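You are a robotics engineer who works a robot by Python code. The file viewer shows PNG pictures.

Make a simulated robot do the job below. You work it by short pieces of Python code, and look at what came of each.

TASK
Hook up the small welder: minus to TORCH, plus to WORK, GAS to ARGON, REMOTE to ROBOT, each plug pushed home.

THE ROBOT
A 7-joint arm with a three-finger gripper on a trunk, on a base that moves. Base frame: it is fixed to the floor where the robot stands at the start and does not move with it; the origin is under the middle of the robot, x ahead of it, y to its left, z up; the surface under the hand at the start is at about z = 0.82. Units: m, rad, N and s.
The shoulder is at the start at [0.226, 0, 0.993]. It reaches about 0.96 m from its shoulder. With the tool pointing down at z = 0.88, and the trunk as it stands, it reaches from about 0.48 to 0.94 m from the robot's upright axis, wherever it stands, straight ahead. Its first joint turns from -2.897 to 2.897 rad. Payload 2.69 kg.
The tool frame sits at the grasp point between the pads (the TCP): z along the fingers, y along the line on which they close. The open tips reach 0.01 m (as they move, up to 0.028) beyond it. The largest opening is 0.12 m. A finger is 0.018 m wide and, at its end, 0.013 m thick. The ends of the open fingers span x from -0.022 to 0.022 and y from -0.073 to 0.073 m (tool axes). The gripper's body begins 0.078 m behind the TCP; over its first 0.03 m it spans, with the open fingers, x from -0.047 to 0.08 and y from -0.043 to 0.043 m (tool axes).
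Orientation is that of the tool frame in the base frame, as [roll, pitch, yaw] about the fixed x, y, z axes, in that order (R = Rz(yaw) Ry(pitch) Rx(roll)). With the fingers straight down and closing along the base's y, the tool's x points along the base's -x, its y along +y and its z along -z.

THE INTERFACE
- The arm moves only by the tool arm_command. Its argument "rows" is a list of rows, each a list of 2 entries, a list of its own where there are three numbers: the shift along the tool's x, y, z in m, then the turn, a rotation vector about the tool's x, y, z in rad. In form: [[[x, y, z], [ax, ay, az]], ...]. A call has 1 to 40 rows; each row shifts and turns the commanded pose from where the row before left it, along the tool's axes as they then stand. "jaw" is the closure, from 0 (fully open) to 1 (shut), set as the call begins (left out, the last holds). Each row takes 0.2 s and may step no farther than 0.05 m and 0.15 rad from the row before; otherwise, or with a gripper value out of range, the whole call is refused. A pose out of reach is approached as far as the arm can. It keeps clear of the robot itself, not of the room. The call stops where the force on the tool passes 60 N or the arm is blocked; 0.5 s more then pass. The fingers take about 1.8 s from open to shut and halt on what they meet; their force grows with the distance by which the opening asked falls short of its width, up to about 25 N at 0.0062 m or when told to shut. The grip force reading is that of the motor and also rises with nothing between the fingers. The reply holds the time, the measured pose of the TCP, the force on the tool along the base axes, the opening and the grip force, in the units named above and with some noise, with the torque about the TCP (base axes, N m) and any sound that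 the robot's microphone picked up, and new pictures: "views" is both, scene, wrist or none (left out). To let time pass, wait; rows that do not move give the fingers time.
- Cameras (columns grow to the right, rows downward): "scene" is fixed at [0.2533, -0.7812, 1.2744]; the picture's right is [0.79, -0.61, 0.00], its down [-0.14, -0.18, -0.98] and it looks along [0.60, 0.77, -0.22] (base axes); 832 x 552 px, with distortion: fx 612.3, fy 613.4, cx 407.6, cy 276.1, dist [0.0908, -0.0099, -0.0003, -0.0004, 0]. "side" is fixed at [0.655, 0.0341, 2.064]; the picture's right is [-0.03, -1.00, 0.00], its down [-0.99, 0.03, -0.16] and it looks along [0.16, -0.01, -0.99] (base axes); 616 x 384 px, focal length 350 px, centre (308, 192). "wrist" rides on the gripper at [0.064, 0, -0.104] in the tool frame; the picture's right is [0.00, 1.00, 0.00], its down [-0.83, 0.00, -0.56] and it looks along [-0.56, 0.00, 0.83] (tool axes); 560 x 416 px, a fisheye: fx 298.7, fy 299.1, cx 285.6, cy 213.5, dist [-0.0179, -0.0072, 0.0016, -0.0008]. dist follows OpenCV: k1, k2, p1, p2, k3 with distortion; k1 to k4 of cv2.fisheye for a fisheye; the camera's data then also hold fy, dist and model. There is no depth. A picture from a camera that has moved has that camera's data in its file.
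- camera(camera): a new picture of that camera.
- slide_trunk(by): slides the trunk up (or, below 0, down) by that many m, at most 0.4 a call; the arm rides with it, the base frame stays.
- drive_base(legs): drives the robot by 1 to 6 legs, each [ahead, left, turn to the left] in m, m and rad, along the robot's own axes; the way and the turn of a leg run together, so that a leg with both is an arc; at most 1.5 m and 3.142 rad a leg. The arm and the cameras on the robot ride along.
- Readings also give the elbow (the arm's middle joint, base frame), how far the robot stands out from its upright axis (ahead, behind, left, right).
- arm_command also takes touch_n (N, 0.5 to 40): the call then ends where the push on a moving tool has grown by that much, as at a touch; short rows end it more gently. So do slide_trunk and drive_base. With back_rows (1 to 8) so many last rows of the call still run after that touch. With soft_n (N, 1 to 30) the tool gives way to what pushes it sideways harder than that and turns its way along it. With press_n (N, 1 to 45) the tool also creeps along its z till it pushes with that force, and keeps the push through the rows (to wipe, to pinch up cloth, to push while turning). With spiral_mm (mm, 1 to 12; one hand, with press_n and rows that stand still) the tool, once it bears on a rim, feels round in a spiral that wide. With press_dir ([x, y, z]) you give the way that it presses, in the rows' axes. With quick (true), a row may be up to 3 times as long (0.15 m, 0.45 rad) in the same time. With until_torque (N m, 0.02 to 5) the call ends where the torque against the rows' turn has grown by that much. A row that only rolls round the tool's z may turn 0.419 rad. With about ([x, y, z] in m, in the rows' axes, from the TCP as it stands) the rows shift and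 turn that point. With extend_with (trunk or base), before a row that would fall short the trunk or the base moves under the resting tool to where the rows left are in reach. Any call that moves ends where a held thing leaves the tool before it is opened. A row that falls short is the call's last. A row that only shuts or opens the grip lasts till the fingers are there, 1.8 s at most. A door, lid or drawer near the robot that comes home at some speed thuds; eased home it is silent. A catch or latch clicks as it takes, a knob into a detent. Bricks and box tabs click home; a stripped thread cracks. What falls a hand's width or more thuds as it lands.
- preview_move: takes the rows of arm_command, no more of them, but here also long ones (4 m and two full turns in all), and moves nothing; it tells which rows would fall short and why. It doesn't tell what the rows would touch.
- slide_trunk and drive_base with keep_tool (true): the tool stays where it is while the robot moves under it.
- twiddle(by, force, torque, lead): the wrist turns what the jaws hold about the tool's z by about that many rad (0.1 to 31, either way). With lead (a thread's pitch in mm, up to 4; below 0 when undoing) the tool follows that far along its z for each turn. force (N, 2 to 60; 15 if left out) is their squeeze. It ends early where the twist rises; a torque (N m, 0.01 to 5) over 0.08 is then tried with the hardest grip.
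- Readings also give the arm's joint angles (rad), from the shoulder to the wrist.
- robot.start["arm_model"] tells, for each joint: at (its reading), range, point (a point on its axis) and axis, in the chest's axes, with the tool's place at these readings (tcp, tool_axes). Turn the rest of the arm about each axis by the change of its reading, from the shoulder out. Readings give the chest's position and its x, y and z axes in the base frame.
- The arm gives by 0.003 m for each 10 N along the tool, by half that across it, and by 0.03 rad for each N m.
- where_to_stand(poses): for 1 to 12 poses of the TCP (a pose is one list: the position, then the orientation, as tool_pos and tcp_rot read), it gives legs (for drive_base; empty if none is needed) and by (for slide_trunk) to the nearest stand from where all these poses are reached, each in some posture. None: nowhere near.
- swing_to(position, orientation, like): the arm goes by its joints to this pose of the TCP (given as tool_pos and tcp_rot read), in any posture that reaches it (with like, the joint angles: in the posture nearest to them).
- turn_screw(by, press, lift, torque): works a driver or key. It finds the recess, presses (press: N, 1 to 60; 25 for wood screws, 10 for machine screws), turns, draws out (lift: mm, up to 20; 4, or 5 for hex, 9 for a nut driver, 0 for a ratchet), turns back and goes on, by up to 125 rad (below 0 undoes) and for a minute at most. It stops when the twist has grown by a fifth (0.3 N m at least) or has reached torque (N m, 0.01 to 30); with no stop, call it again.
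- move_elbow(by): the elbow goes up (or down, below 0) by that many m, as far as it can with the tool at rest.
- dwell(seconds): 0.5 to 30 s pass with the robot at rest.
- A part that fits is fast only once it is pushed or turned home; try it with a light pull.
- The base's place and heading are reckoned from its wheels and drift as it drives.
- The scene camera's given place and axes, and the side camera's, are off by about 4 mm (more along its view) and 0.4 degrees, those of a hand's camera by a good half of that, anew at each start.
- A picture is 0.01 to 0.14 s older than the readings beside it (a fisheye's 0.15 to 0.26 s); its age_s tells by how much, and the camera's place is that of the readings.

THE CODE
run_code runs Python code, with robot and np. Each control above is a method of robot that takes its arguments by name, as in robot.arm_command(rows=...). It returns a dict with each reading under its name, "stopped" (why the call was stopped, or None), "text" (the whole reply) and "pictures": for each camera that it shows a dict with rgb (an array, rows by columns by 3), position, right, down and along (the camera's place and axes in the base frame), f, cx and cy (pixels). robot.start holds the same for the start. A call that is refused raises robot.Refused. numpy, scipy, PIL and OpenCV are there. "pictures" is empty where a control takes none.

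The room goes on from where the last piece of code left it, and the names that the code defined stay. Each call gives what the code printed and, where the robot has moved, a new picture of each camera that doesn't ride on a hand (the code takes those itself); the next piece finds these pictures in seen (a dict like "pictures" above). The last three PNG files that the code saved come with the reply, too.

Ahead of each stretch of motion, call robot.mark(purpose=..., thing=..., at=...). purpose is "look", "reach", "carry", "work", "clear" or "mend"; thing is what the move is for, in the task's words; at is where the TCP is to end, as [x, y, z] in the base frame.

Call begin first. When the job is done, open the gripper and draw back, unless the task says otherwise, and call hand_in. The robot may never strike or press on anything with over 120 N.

Request:
begin()

```text
The code runs in /workdir/runs/start0.
time_s: 0.0
tool_pos: [0.5643, 0.4388, 1.0006]
tcp_rot: [-3.141, 0.001, -3.141]
ft_force: [-0.1, -0.1, 0.5]
moment: [0.0, -0.02, 0.0]
gripper_width: 0.1198
grasp_force: 0.0
joint angles: [-1.625, 1.861, 1.271, 1.354, -1.805, -1.915, 0.185]
elbow: [0.2404, 0.3409, 1.1063]
trunk travel left (down, up): [-0.57, 0.043]
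robot x, y, heading: [-0.005, -0.0005, -0.001]
stands out: [0.612, 0.306, 0.521, 0.306]
chest position: [0.1263, -0.0001, 0.9925]
chest axes: [[1.0, 0.0, 0.0], [0.0, 1.0, 0.0], [0.0, 0.0, 1.0]]
at 0 s; pictures: scene, side
```

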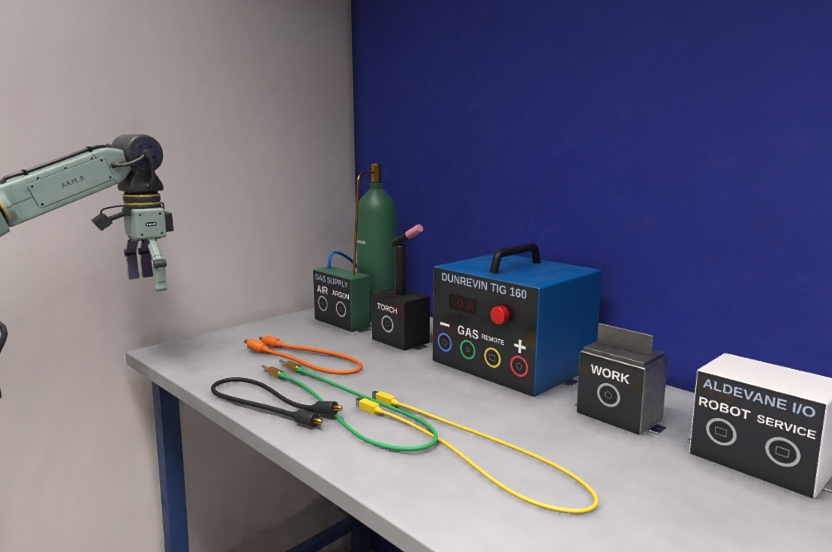

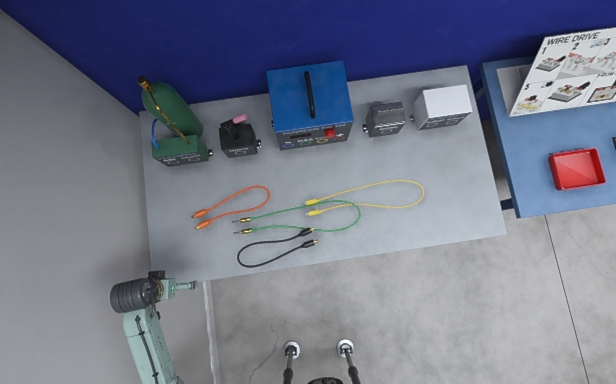

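```python
import cv2, numpy as np
from PIL import Image
print(robot.start.keys())
print(robot.start['text'])
print(robot.start['arm_model'])
for k,p in robot.start['pictures'].items():
    print(k,{a:b for a,b in p.items() if a!='rgb'}, p['rgb'].shape)
def crop(p,box,s,name):
    im=Image.fromarray(p['rgb'] if isinstance(p,dict) else p).crop(box)
    im=im.resize((int(im.width*s),int(im.height*s)),Image.BICUBIC); im.save(name)
S0=robot.start['pictures']
crop(S0['scene'],(190,310,620,530),3.5,'a.png')
crop(S0['side'],(130,50,490,290),4,'b.png')
crop(S0['scene'],(300,230,832,510),3,'c.png')
print([m for m in dir(robot) if not m.startswith('_')])
```

```text
dict_keys(['stopped', 'text', 'time_s', 'tool_pos', 'tcp_rot', 'ft_force', 'moment', 'gripper_width', 'grasp_force', 'joint angles', 'elbow', 'trunk travel left (down, up)', 'robot x, y, heading', 'stands out', 'chest position', 'chest axes', 'pictures', 'arm_model'])
time_s: 0.0
tool_pos: [0.5643, 0.4388, 1.0006]
tcp_rot: [-3.141, 0.001, -3.141]
ft_force: [-0.1, -0.1, 0.5]
moment: [0.0, -0.02, 0.0]
gripper_width: 0.1198
grasp_force: 0.0
joint angles: [-1.625, 1.861, 1.271, 1.354, -1.805, -1.915, 0.185]
elbow: [0.2404, 0.3409, 1.1063]
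trunk travel left (down, up): [-0.57, 0.043]
robot x, y, heading: [-0.005, -0.0005, -0.001]
stands out: [0.612, 0.306, 0.521, 0.306]
chest position: [0.1263, -0.0001, 0.9925]
chest axes: [[1.0, 0.0, 0.0], [0.0, 1.0, 0.0], [0.0, 0.0, 1.0]]
{'at': [-1.62473, 1.86104, 1.27043, 1.35385, -1.80519, -1.91532, 0.1857], 'range': [[-2.86234, 2.86234], [-1.15192, 2.16421], [-2.56563, 2.56563], [0.03491, 2.56563], [-2.86234, 2.86234], [-2.00713, 2.00713], [-3.00197, 3.00197]], 'point': [[0.1, 0.0, 0.1], [0.1, 0.0, 0.0], [0.0944, 0.1033, 0.0309], [0.1152, 0.3433, 0.113], [0.2127, 0.3965, 0.1597], [0.4391, 0.439, 0.2426], [0.4391, 0.439, 0.1726]], 'axis': [[0.0, 0.0, -1.0], [0.9985, 0.054, 0.0], [-0.0517, 0.9568, 0.2862], [0.2807, 0.289, -0.9153], [0.9248, 0.1736, 0.3384], [0.1845, -0.9828, 0.0001], [0.0007, 0.0001, -1.0]], 'slides': [False, False, False, False, False, False, False], 'tcp': [0.4392, 0.439, 0.0072], 'tool_axes': [[-1.0, 0.0001, -0.0007], [0.0001, 1.0, 0.0001], [0.0007, 0.0001, -1.0]]}
scene {'position': array([ 0.2533, -0.7812,  1.2744]), 'right': array([ 0.7922, -0.6102,  0.    ]), 'down': array([-0.1353, -0.1757, -0.9751]), 'along': array([ 0.5951,  0.7725, -0.2217]), 'f': 612.3, 'cx': 407.6, 'cy': 276.1, 'fy': 613.4, 'dist': array([ 0.0908, -0.0099, -0.0003, -0.0004,  0.    ]), 'model': 'radial', 'age_s': 0.03} (552, 832, 3)
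wrist {'position': array([0.5022, 0.4384, 1.1032]), 'right': array([-0.0036,  1.    ,  0.    ]), 'down': array([0.8309, 0.003 , 0.5566]), 'along': array([ 0.5566,  0.002 , -0.8309]), 'f': 298.7, 'cx': 285.6, 'cy': 213.5, 'fy': 299.1, 'dist': array([-0.0179, -0.0072,  0.0016, -0.0008]), 'model': 'fisheye', 'age_s': 0.215} (416, 560, 3)
side {'position': array([0.655 , 0.0341, 2.064 ]), 'right': array([-0.0323, -0.9995,  0.    ]), 'down': array([-0.986 ,  0.0319, -0.164 ]), 'along': array([ 0.1639, -0.0053, -0.9865]), 'f': 350.1, 'cx': 308.0, 'cy': 192.0, 'age_s': 0.043} (384, 616, 3)
['Refused', 'start']
at 0 s; pictures: a.png, b.png, c.png
```

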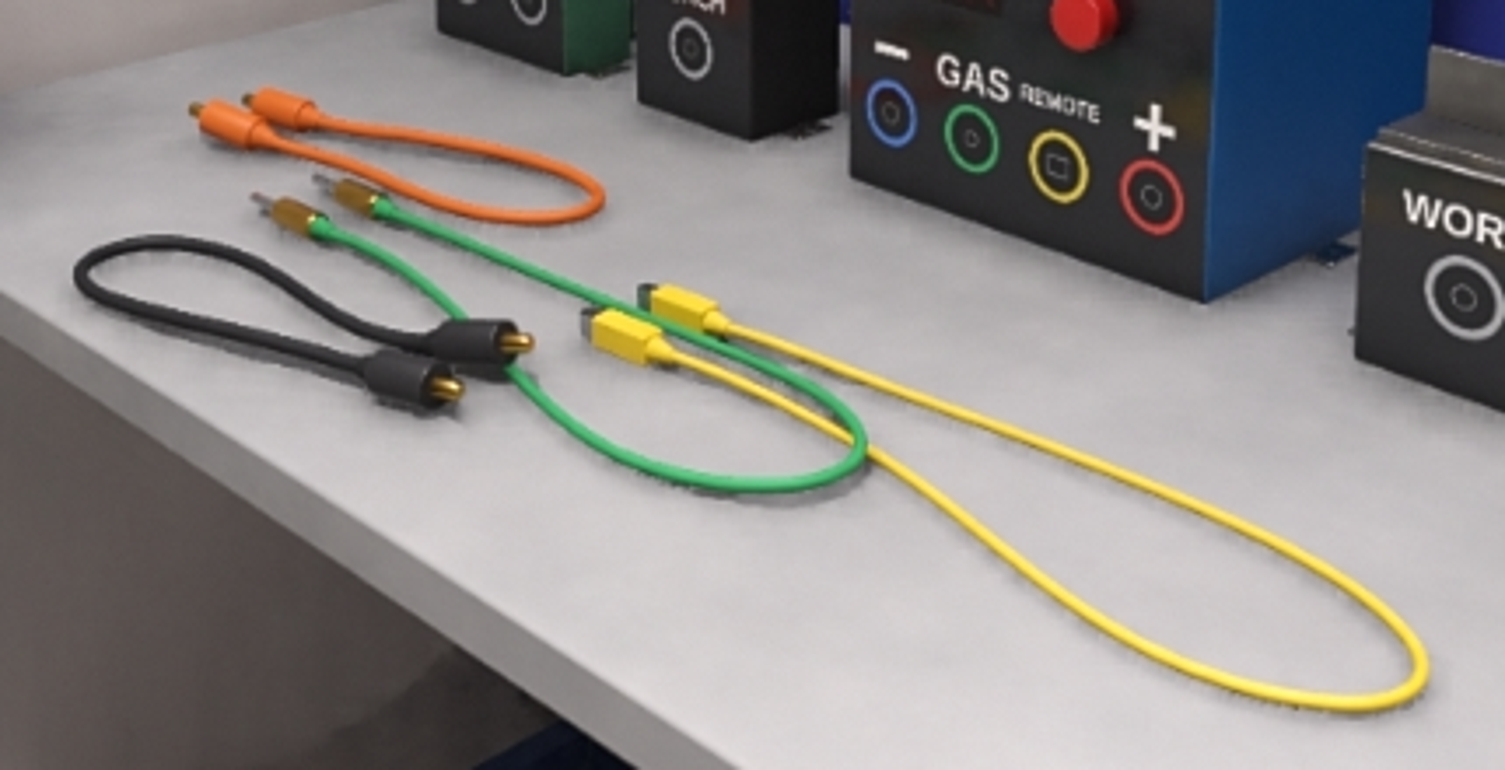

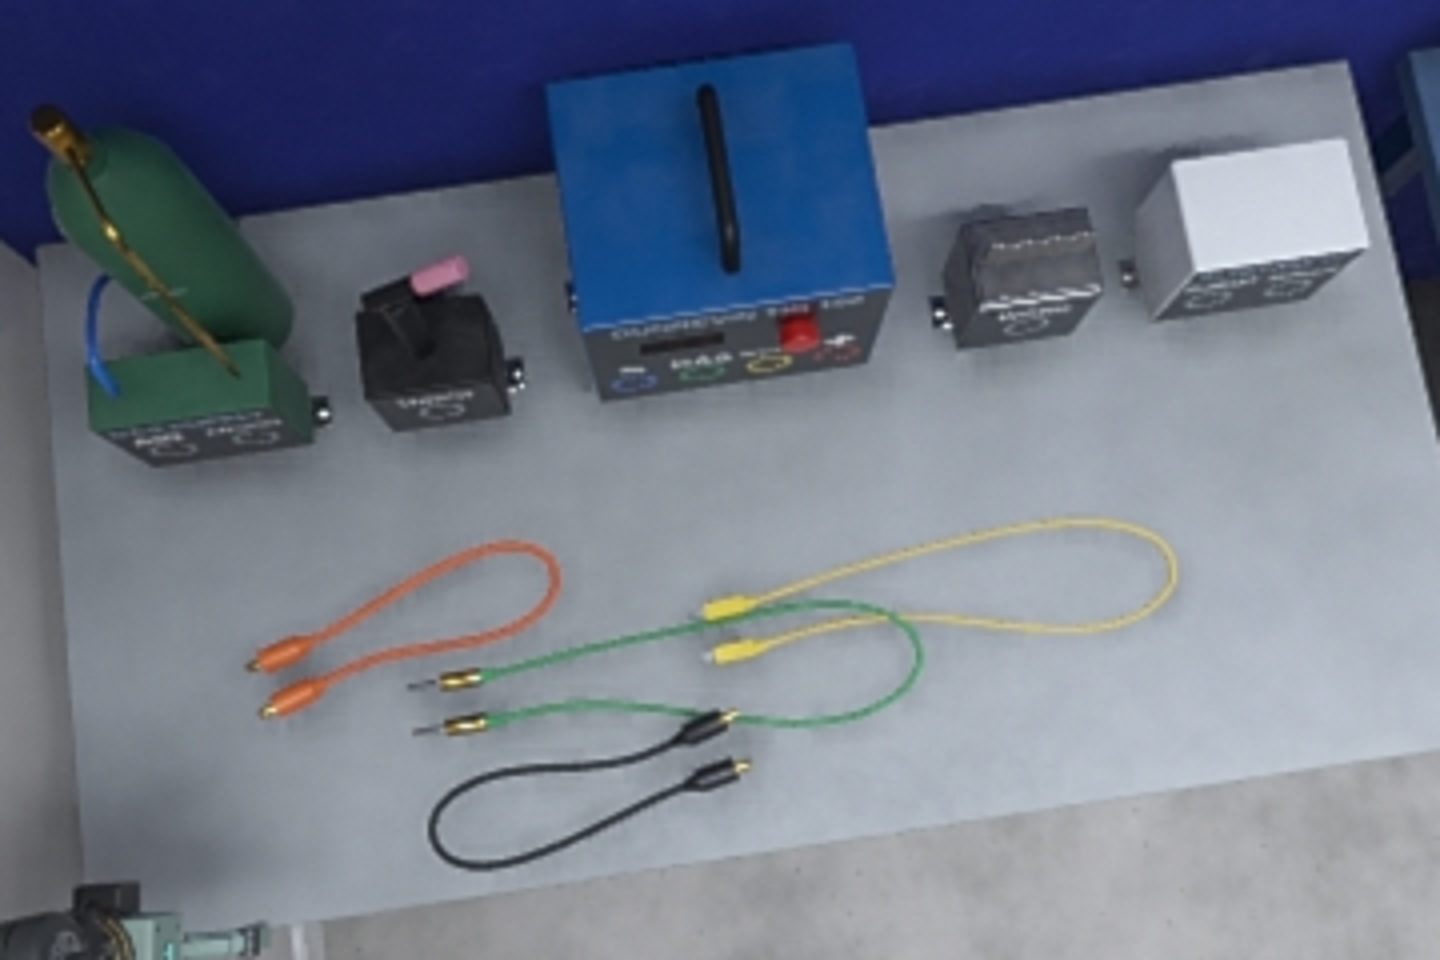

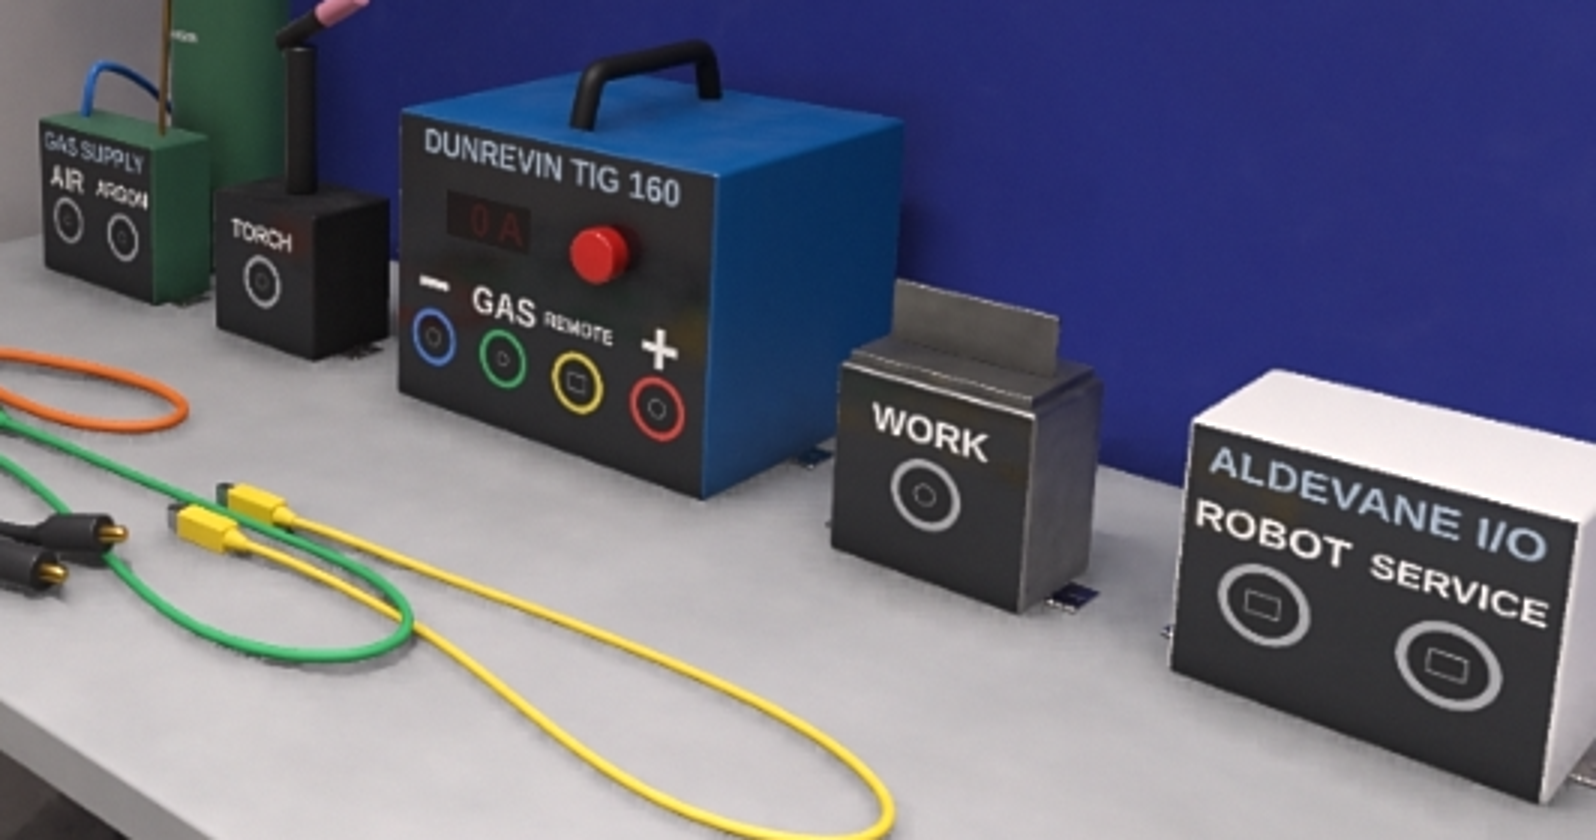

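```python
from scipy.spatial.transform import Rotation as Rot
from scipy.optimize import least_squares
np.set_printoptions(precision=4,suppress=True,linewidth=160)
def Kof(p): return np.array([[p['f'],0,p['cx']],[0,p.get('fy',p['f']),p['cy']],[0,0,1.]])
def Rc(p):
    M=np.array([p['right'],p['down'],p['along']]).T
    U,_,V=np.linalg.svd(M); return U@V
def raycam(p,uv):
    uv=np.array(uv,float).reshape(-1,1,2); K=Kof(p)
    if p.get('model')=='fisheye':
        x=(uv[:,0,0]-K[0,2])/K[0,0]; y=(uv[:,0,1]-K[1,2])/K[1,1]; td=np.hypot(x,y); t=td.copy(); k=p['dist']
        for i in range(20): t=td/(1+k[0]*t**2+k[1]*t**4+k[2]*t**6+k[3]*t**8)
        s=np.sin(t)/np.maximum(td,1e-12)
        return np.c_[x*s,y*s,np.cos(t)]
    n=cv2.undistortPoints(uv,K,np.array(p.get('dist',np.zeros(5)),float)).reshape(-1,2)
    d=np.c_[n,np.ones(len(n))]; return d/np.linalg.norm(d,axis=1)[:,None]
def ray(p,uv):
    d=raycam(p,uv)@Rc(p).T
    return d[0] if len(d)==1 else d
def projc(p,c):
    K=Kof(p)
    if p.get('model')=='fisheye':
        r=np.hypot(c[:,0],c[:,1]); t=np.arctan2(r,c[:,2]); k=p['dist']
        td=t*(1+k[0]*t**2+k[1]*t**4+k[2]*t**6+k[3]*t**8); s=td/np.maximum(r,1e-12)
        return np.c_[K[0,0]*c[:,0]*s+K[0,2],K[1,1]*c[:,1]*s+K[1,2]]
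    return cv2.projectPoints(c.reshape(-1,1,3),np.zeros(3),np.zeros(3),K,np.array(p.get('dist',np.zeros(5)),float))[0].reshape(-1,2)
def proj(p,X):
    X=np.array(X,float); c=(X.reshape(-1,3)-p['position'])@Rc(p)
    u=projc(p,c); return u[0] if X.ndim==1 else u
def onz(p,uv,z):
    d=ray(p,uv); o=np.array(p['position']); return o+d*(z-o[2])/d[2]
def onplane(p,uv,P0,n):
    d=ray(p,uv); o=np.array(p['position']); return o+d*((P0-o)@n)/(d@n)
def tri(obs):
    A=np.zeros((3,3));b=np.zeros(3)
    for p,uv in obs:
        d=ray(p,uv);M=np.eye(3)-np.outer(d,d);A+=M;b+=M@p['position']
    X=np.linalg.solve(A,b)
    r=least_squares(lambda X:np.concatenate([proj(p,X)-uv for p,uv in obs]),X)
    return r.x,r.fun
def shot(cam,n=1):
    ps=[robot.camera(camera=cam)['pictures'][cam] for i in range(n)]
    p=dict(ps[-1]); p['rgbf']=np.mean([q['rgb'].astype(np.float32) for q in ps],0); p['rgb']=np.clip(p['rgbf']+.5,0,255).astype(np.uint8)
    for k in ('position','right','down','along'): p[k]=np.mean([q[k] for q in ps],0)
    return p
r=robot.camera(camera='wrist'); print(r.keys(), r['text'])
sc0=shot('scene',8); sd0=shot('side',8); w0=shot('wrist',3)
from PIL import ImageDraw
def zoom(p,box,s,name=None,pts=None,grid=10,gamma=1.0):
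    a=p['rgbf'] if 'rgbf' in p else p['rgb'].astype(np.float32)
    a=255*(a/255)**gamma
    x0,y0,x1,y1=[int(v) for v in box]
    M=np.array([[s,0,-(x0-.5)*s-.5],[0,s,-(y0-.5)*s-.5]],float)
    b=cv2.warpAffine(a,M,(int((x1-x0)*s),int((y1-y0)*s)),flags=cv2.INTER_CUBIC)
    im=Image.fromarray(np.clip(b,0,255).astype(np.uint8)); d=ImageDraw.Draw(im)
    f=lambda u,v:((u-x0+.5)*s-.5,(v-y0+.5)*s-.5)
    if grid:
        for u in range(-(-x0//grid)*grid,x1,grid):
            X=f(u,0)[0]; d.line([(X,0),(X,8)],fill=(0,255,255)); d.text((X+2,8),str(u),fill=(0,255,255))
            for v in range(-(-y0//grid)*grid,y1,grid):
                Y=f(0,v)[1]; d.point([(X,Y),(X+1,Y),(X,Y+1),(X-1,Y),(X,Y-1)],fill=(0,255,255))
        for v in range(-(-y0//grid)*grid,y1,grid):
            Y=f(0,v)[1]; d.line([(0,Y),(8,Y)],fill=(0,255,255)); d.text((10,Y-5),str(v),fill=(0,255,255))
    if pts is not None:
        for q in pts:
            q=np.array(q)
            if q.ndim==1:
                X,Y=f(*q); d.line([(X-5,Y),(X+5,Y)],fill=(255,0,255)); d.line([(X,Y-5),(X,Y+5)],fill=(255,0,255))
            else: d.line([f(*w) for w in q],fill=(255,0,255))
    if name: im.save(name)
    return im
zoom(sc0,(420,250,680,440),6,'a.png',gamma=.8)
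zoom(sd0,(140,70,480,180),5,'b.png',gamma=.8)
zoom(w0,(0,0,560,416),2,'c.png',grid=50)
```

```text
dict_keys(['stopped', 'text', 'taken', 'pictures']) taken
at 0 s; pictures: a.png, b.png, c.png
```

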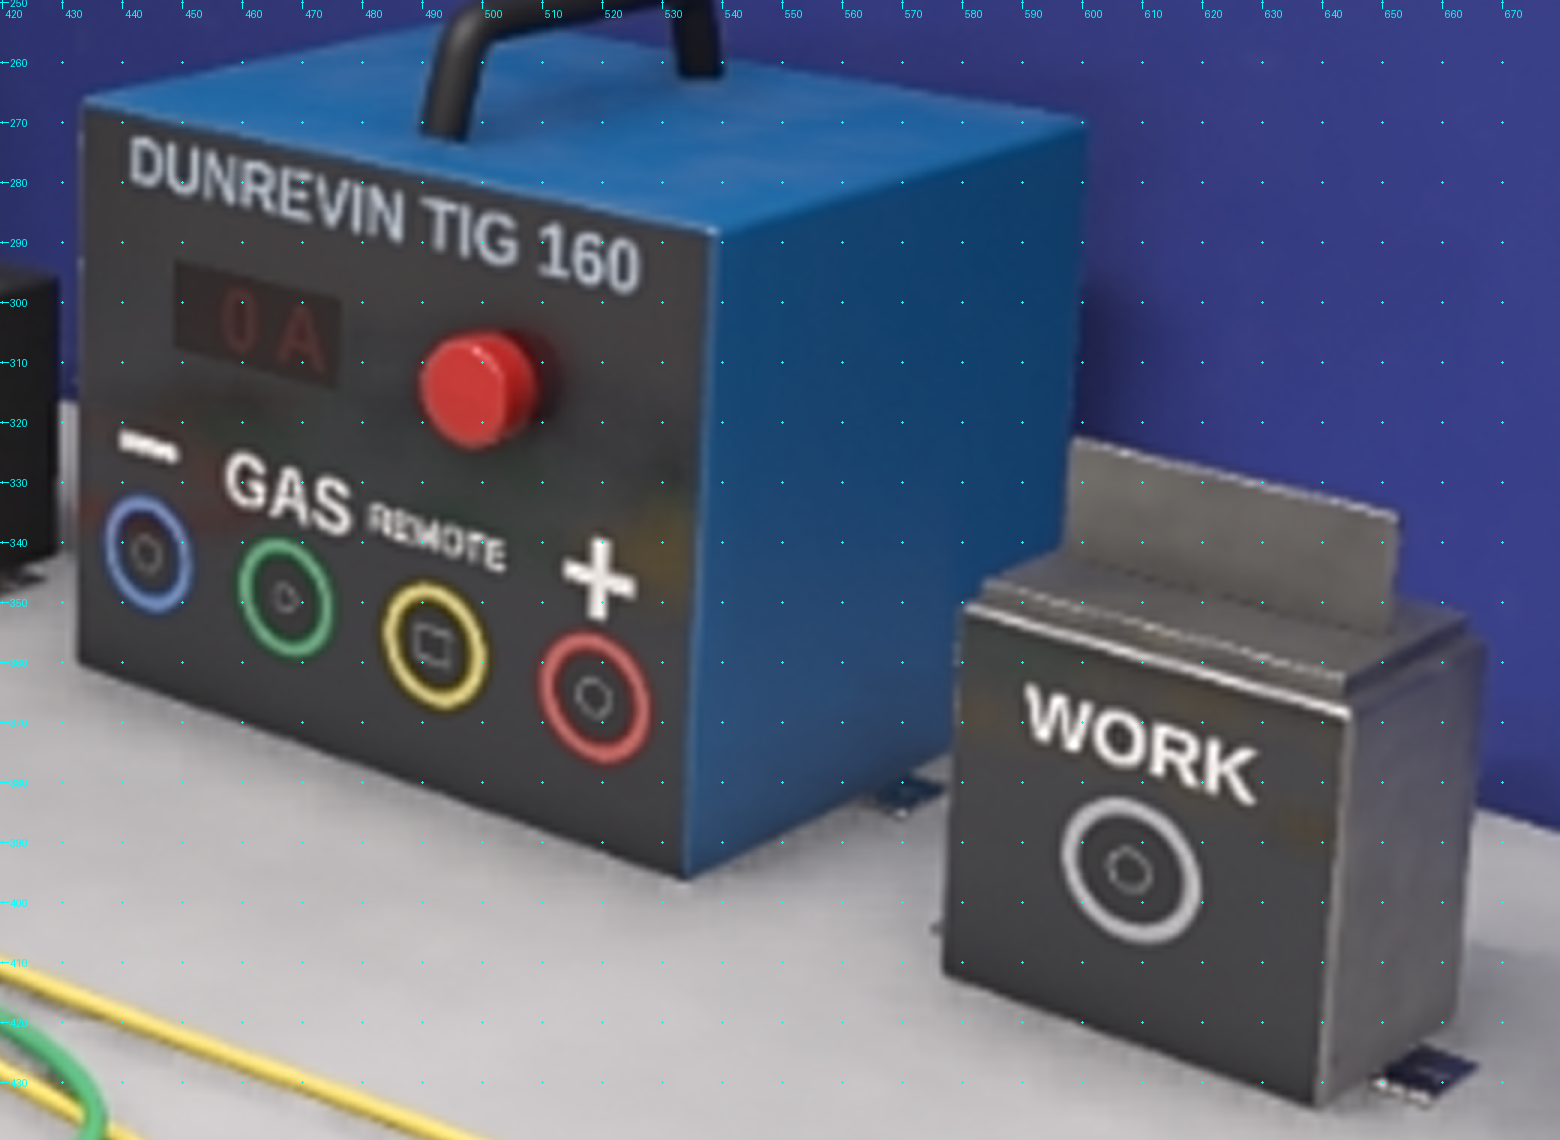

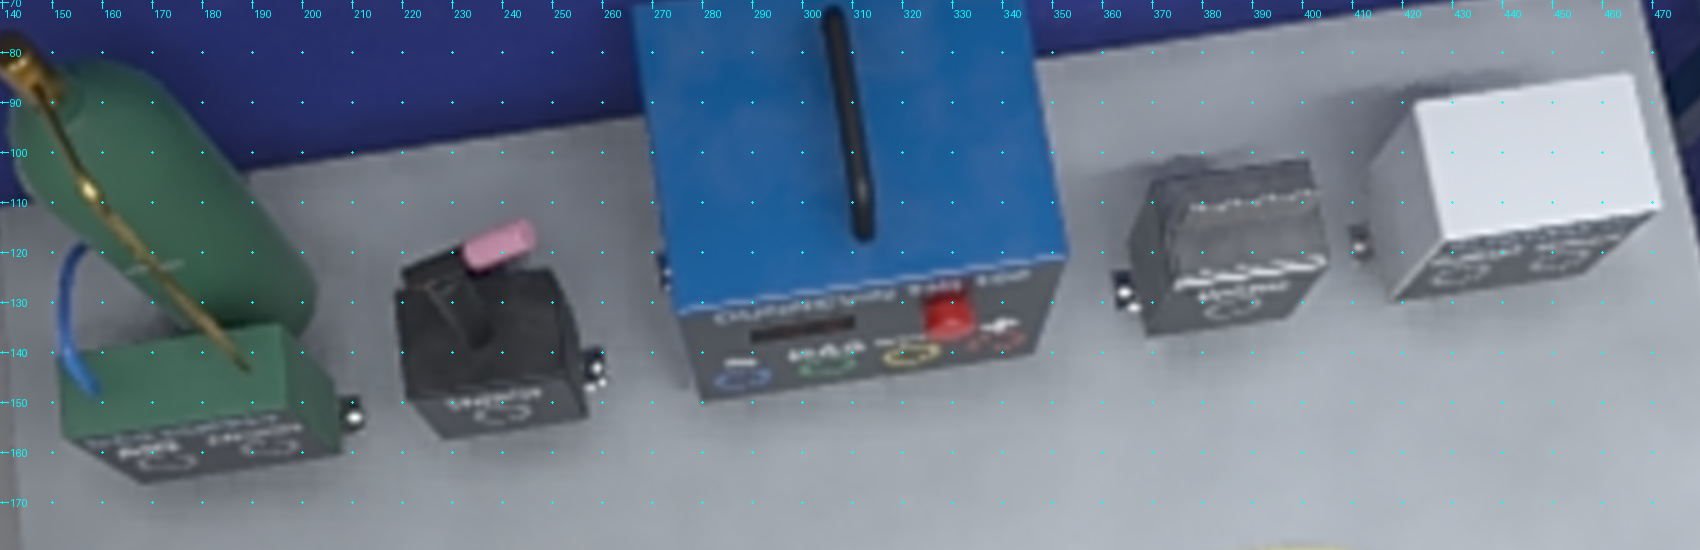

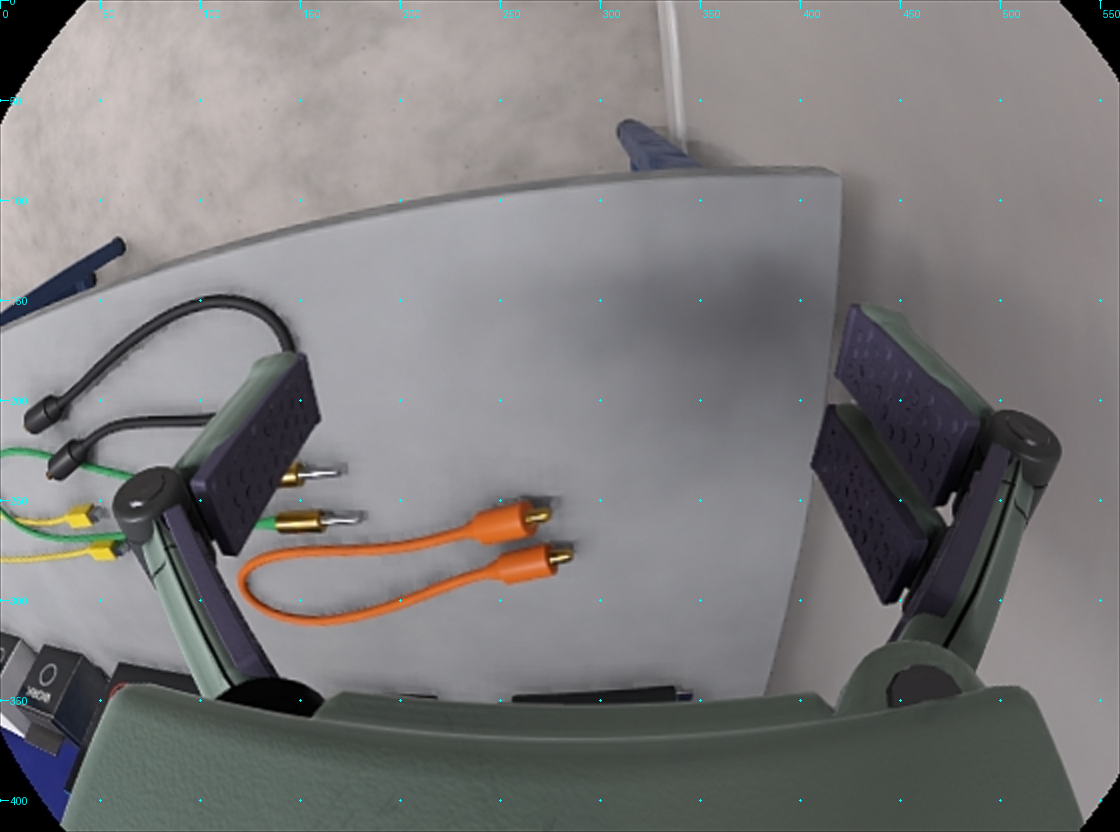

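```python
zoom(sc0,(235,325,415,440),9,'a.png',gamma=.8)
zoom(sd0,(185,190,335,260),11,'b.png',gamma=.8)
zoom(w0,(120,220,300,320),9,'c.png',gamma=.9)
```

```text
at 0 s; pictures: a.png, b.png, c.png
```

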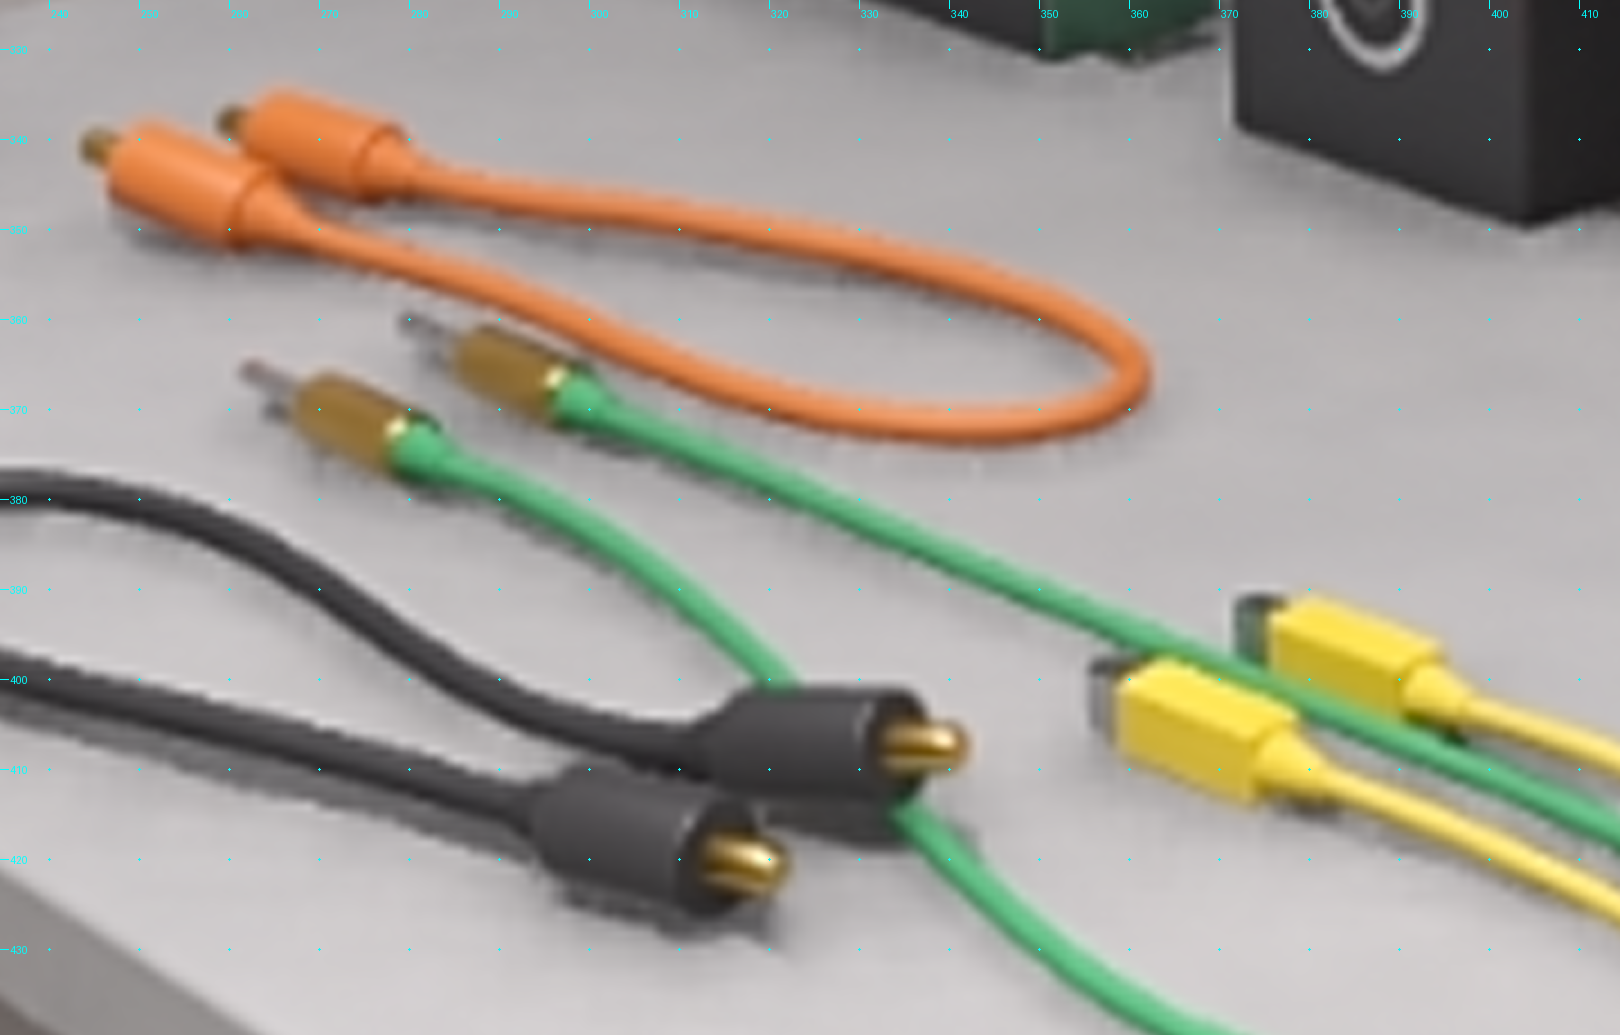

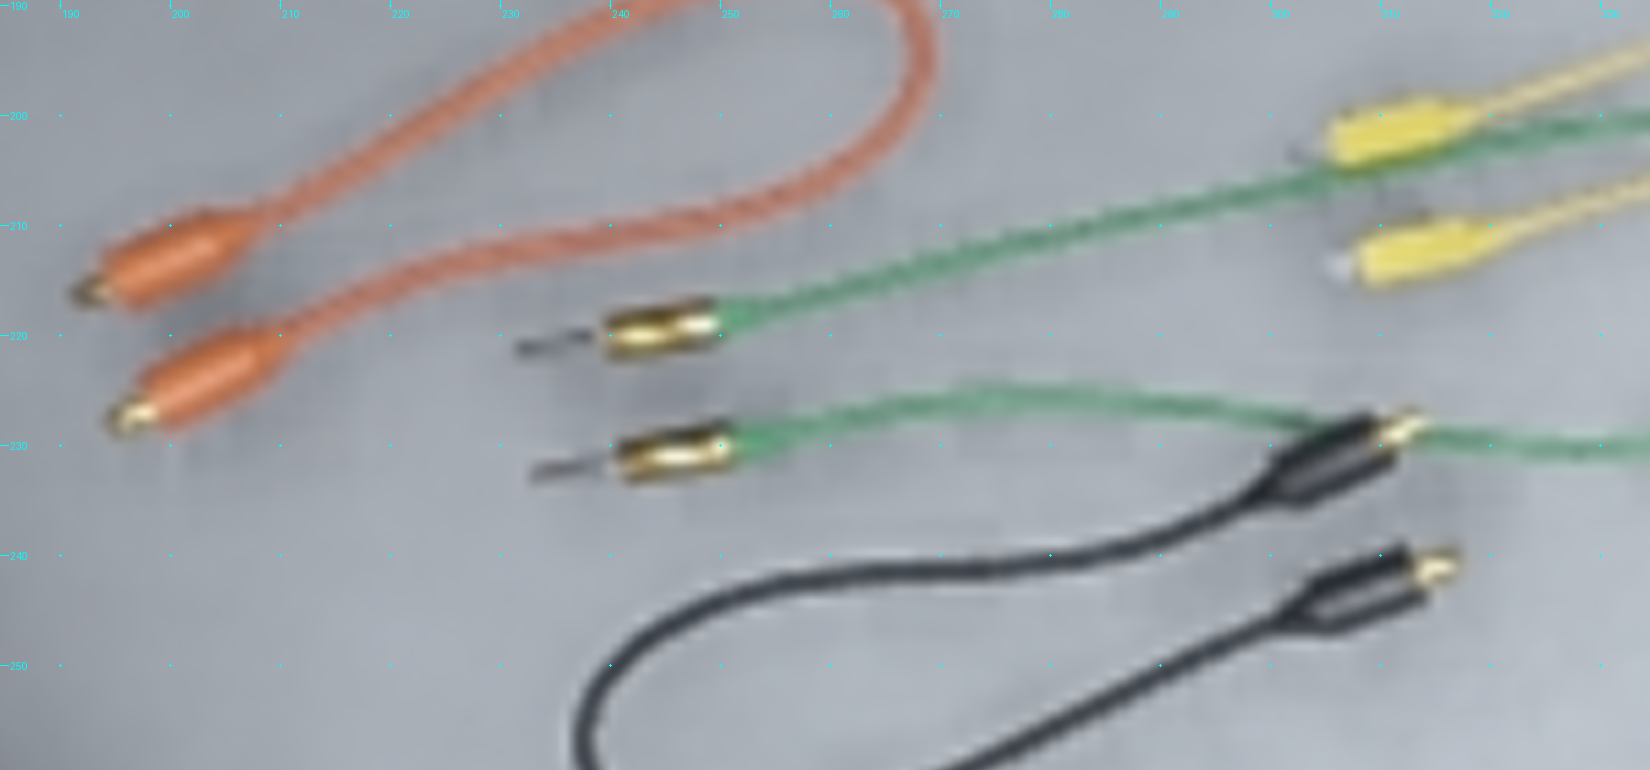

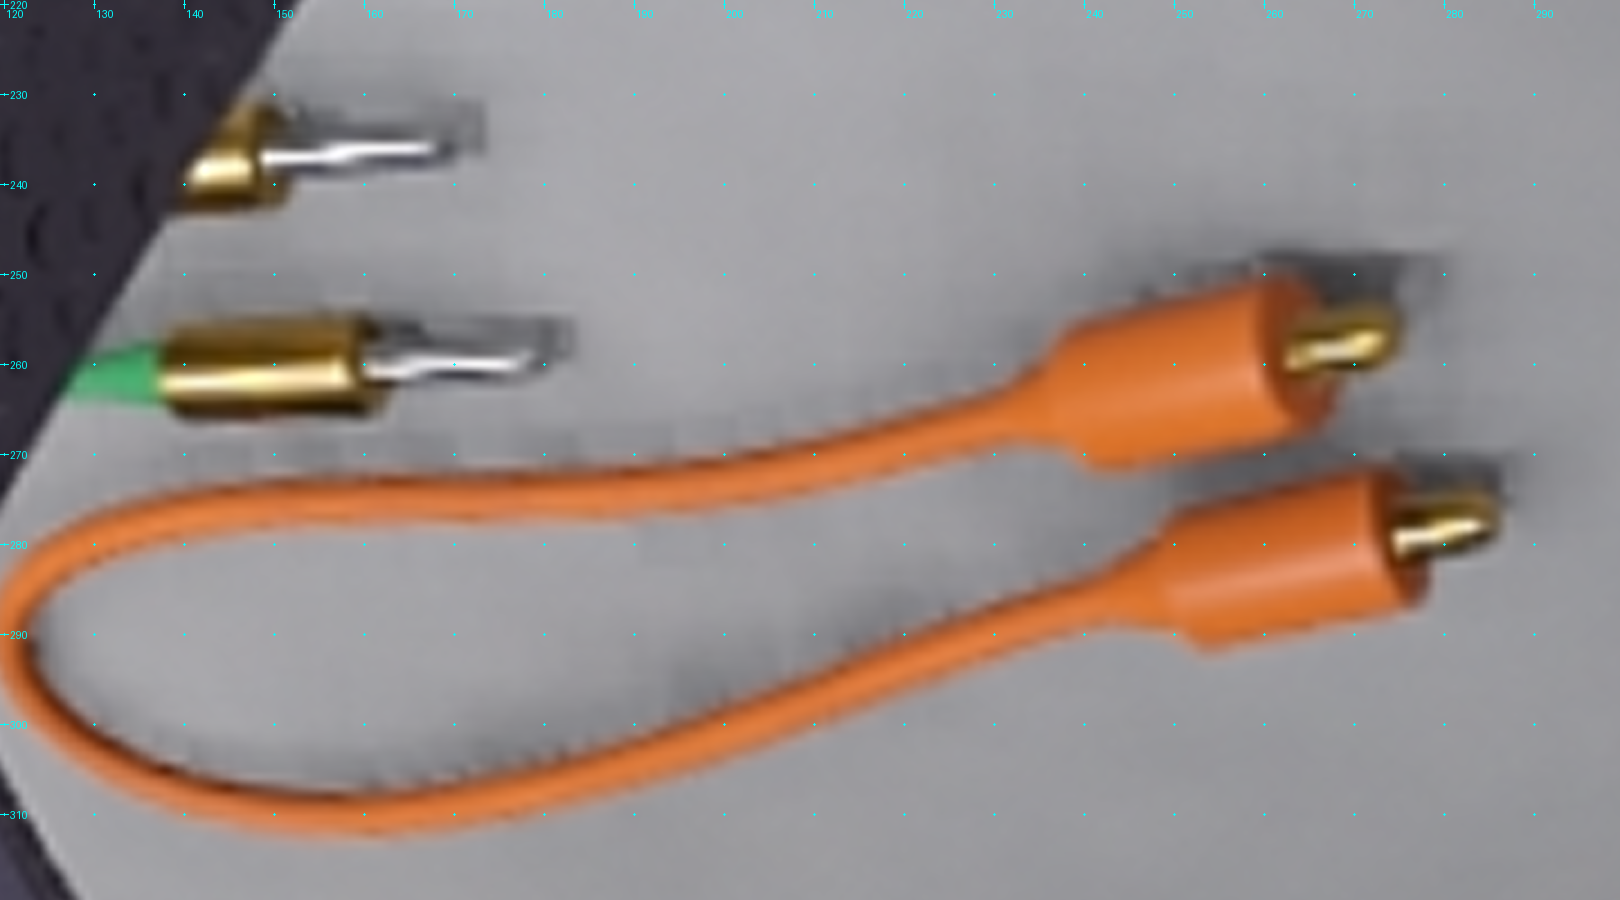

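```python
zoom(sc0,(305,255,440,355),10,'a.png',gamma=.7)
zoom(sc0,(680,350,832,505),7,'b.png',gamma=.8)
zoom(sc0,(60,120,220,300),6,'c.png',gamma=.8)
```

```text
at 0 s; pictures: a.png, b.png, c.png
```

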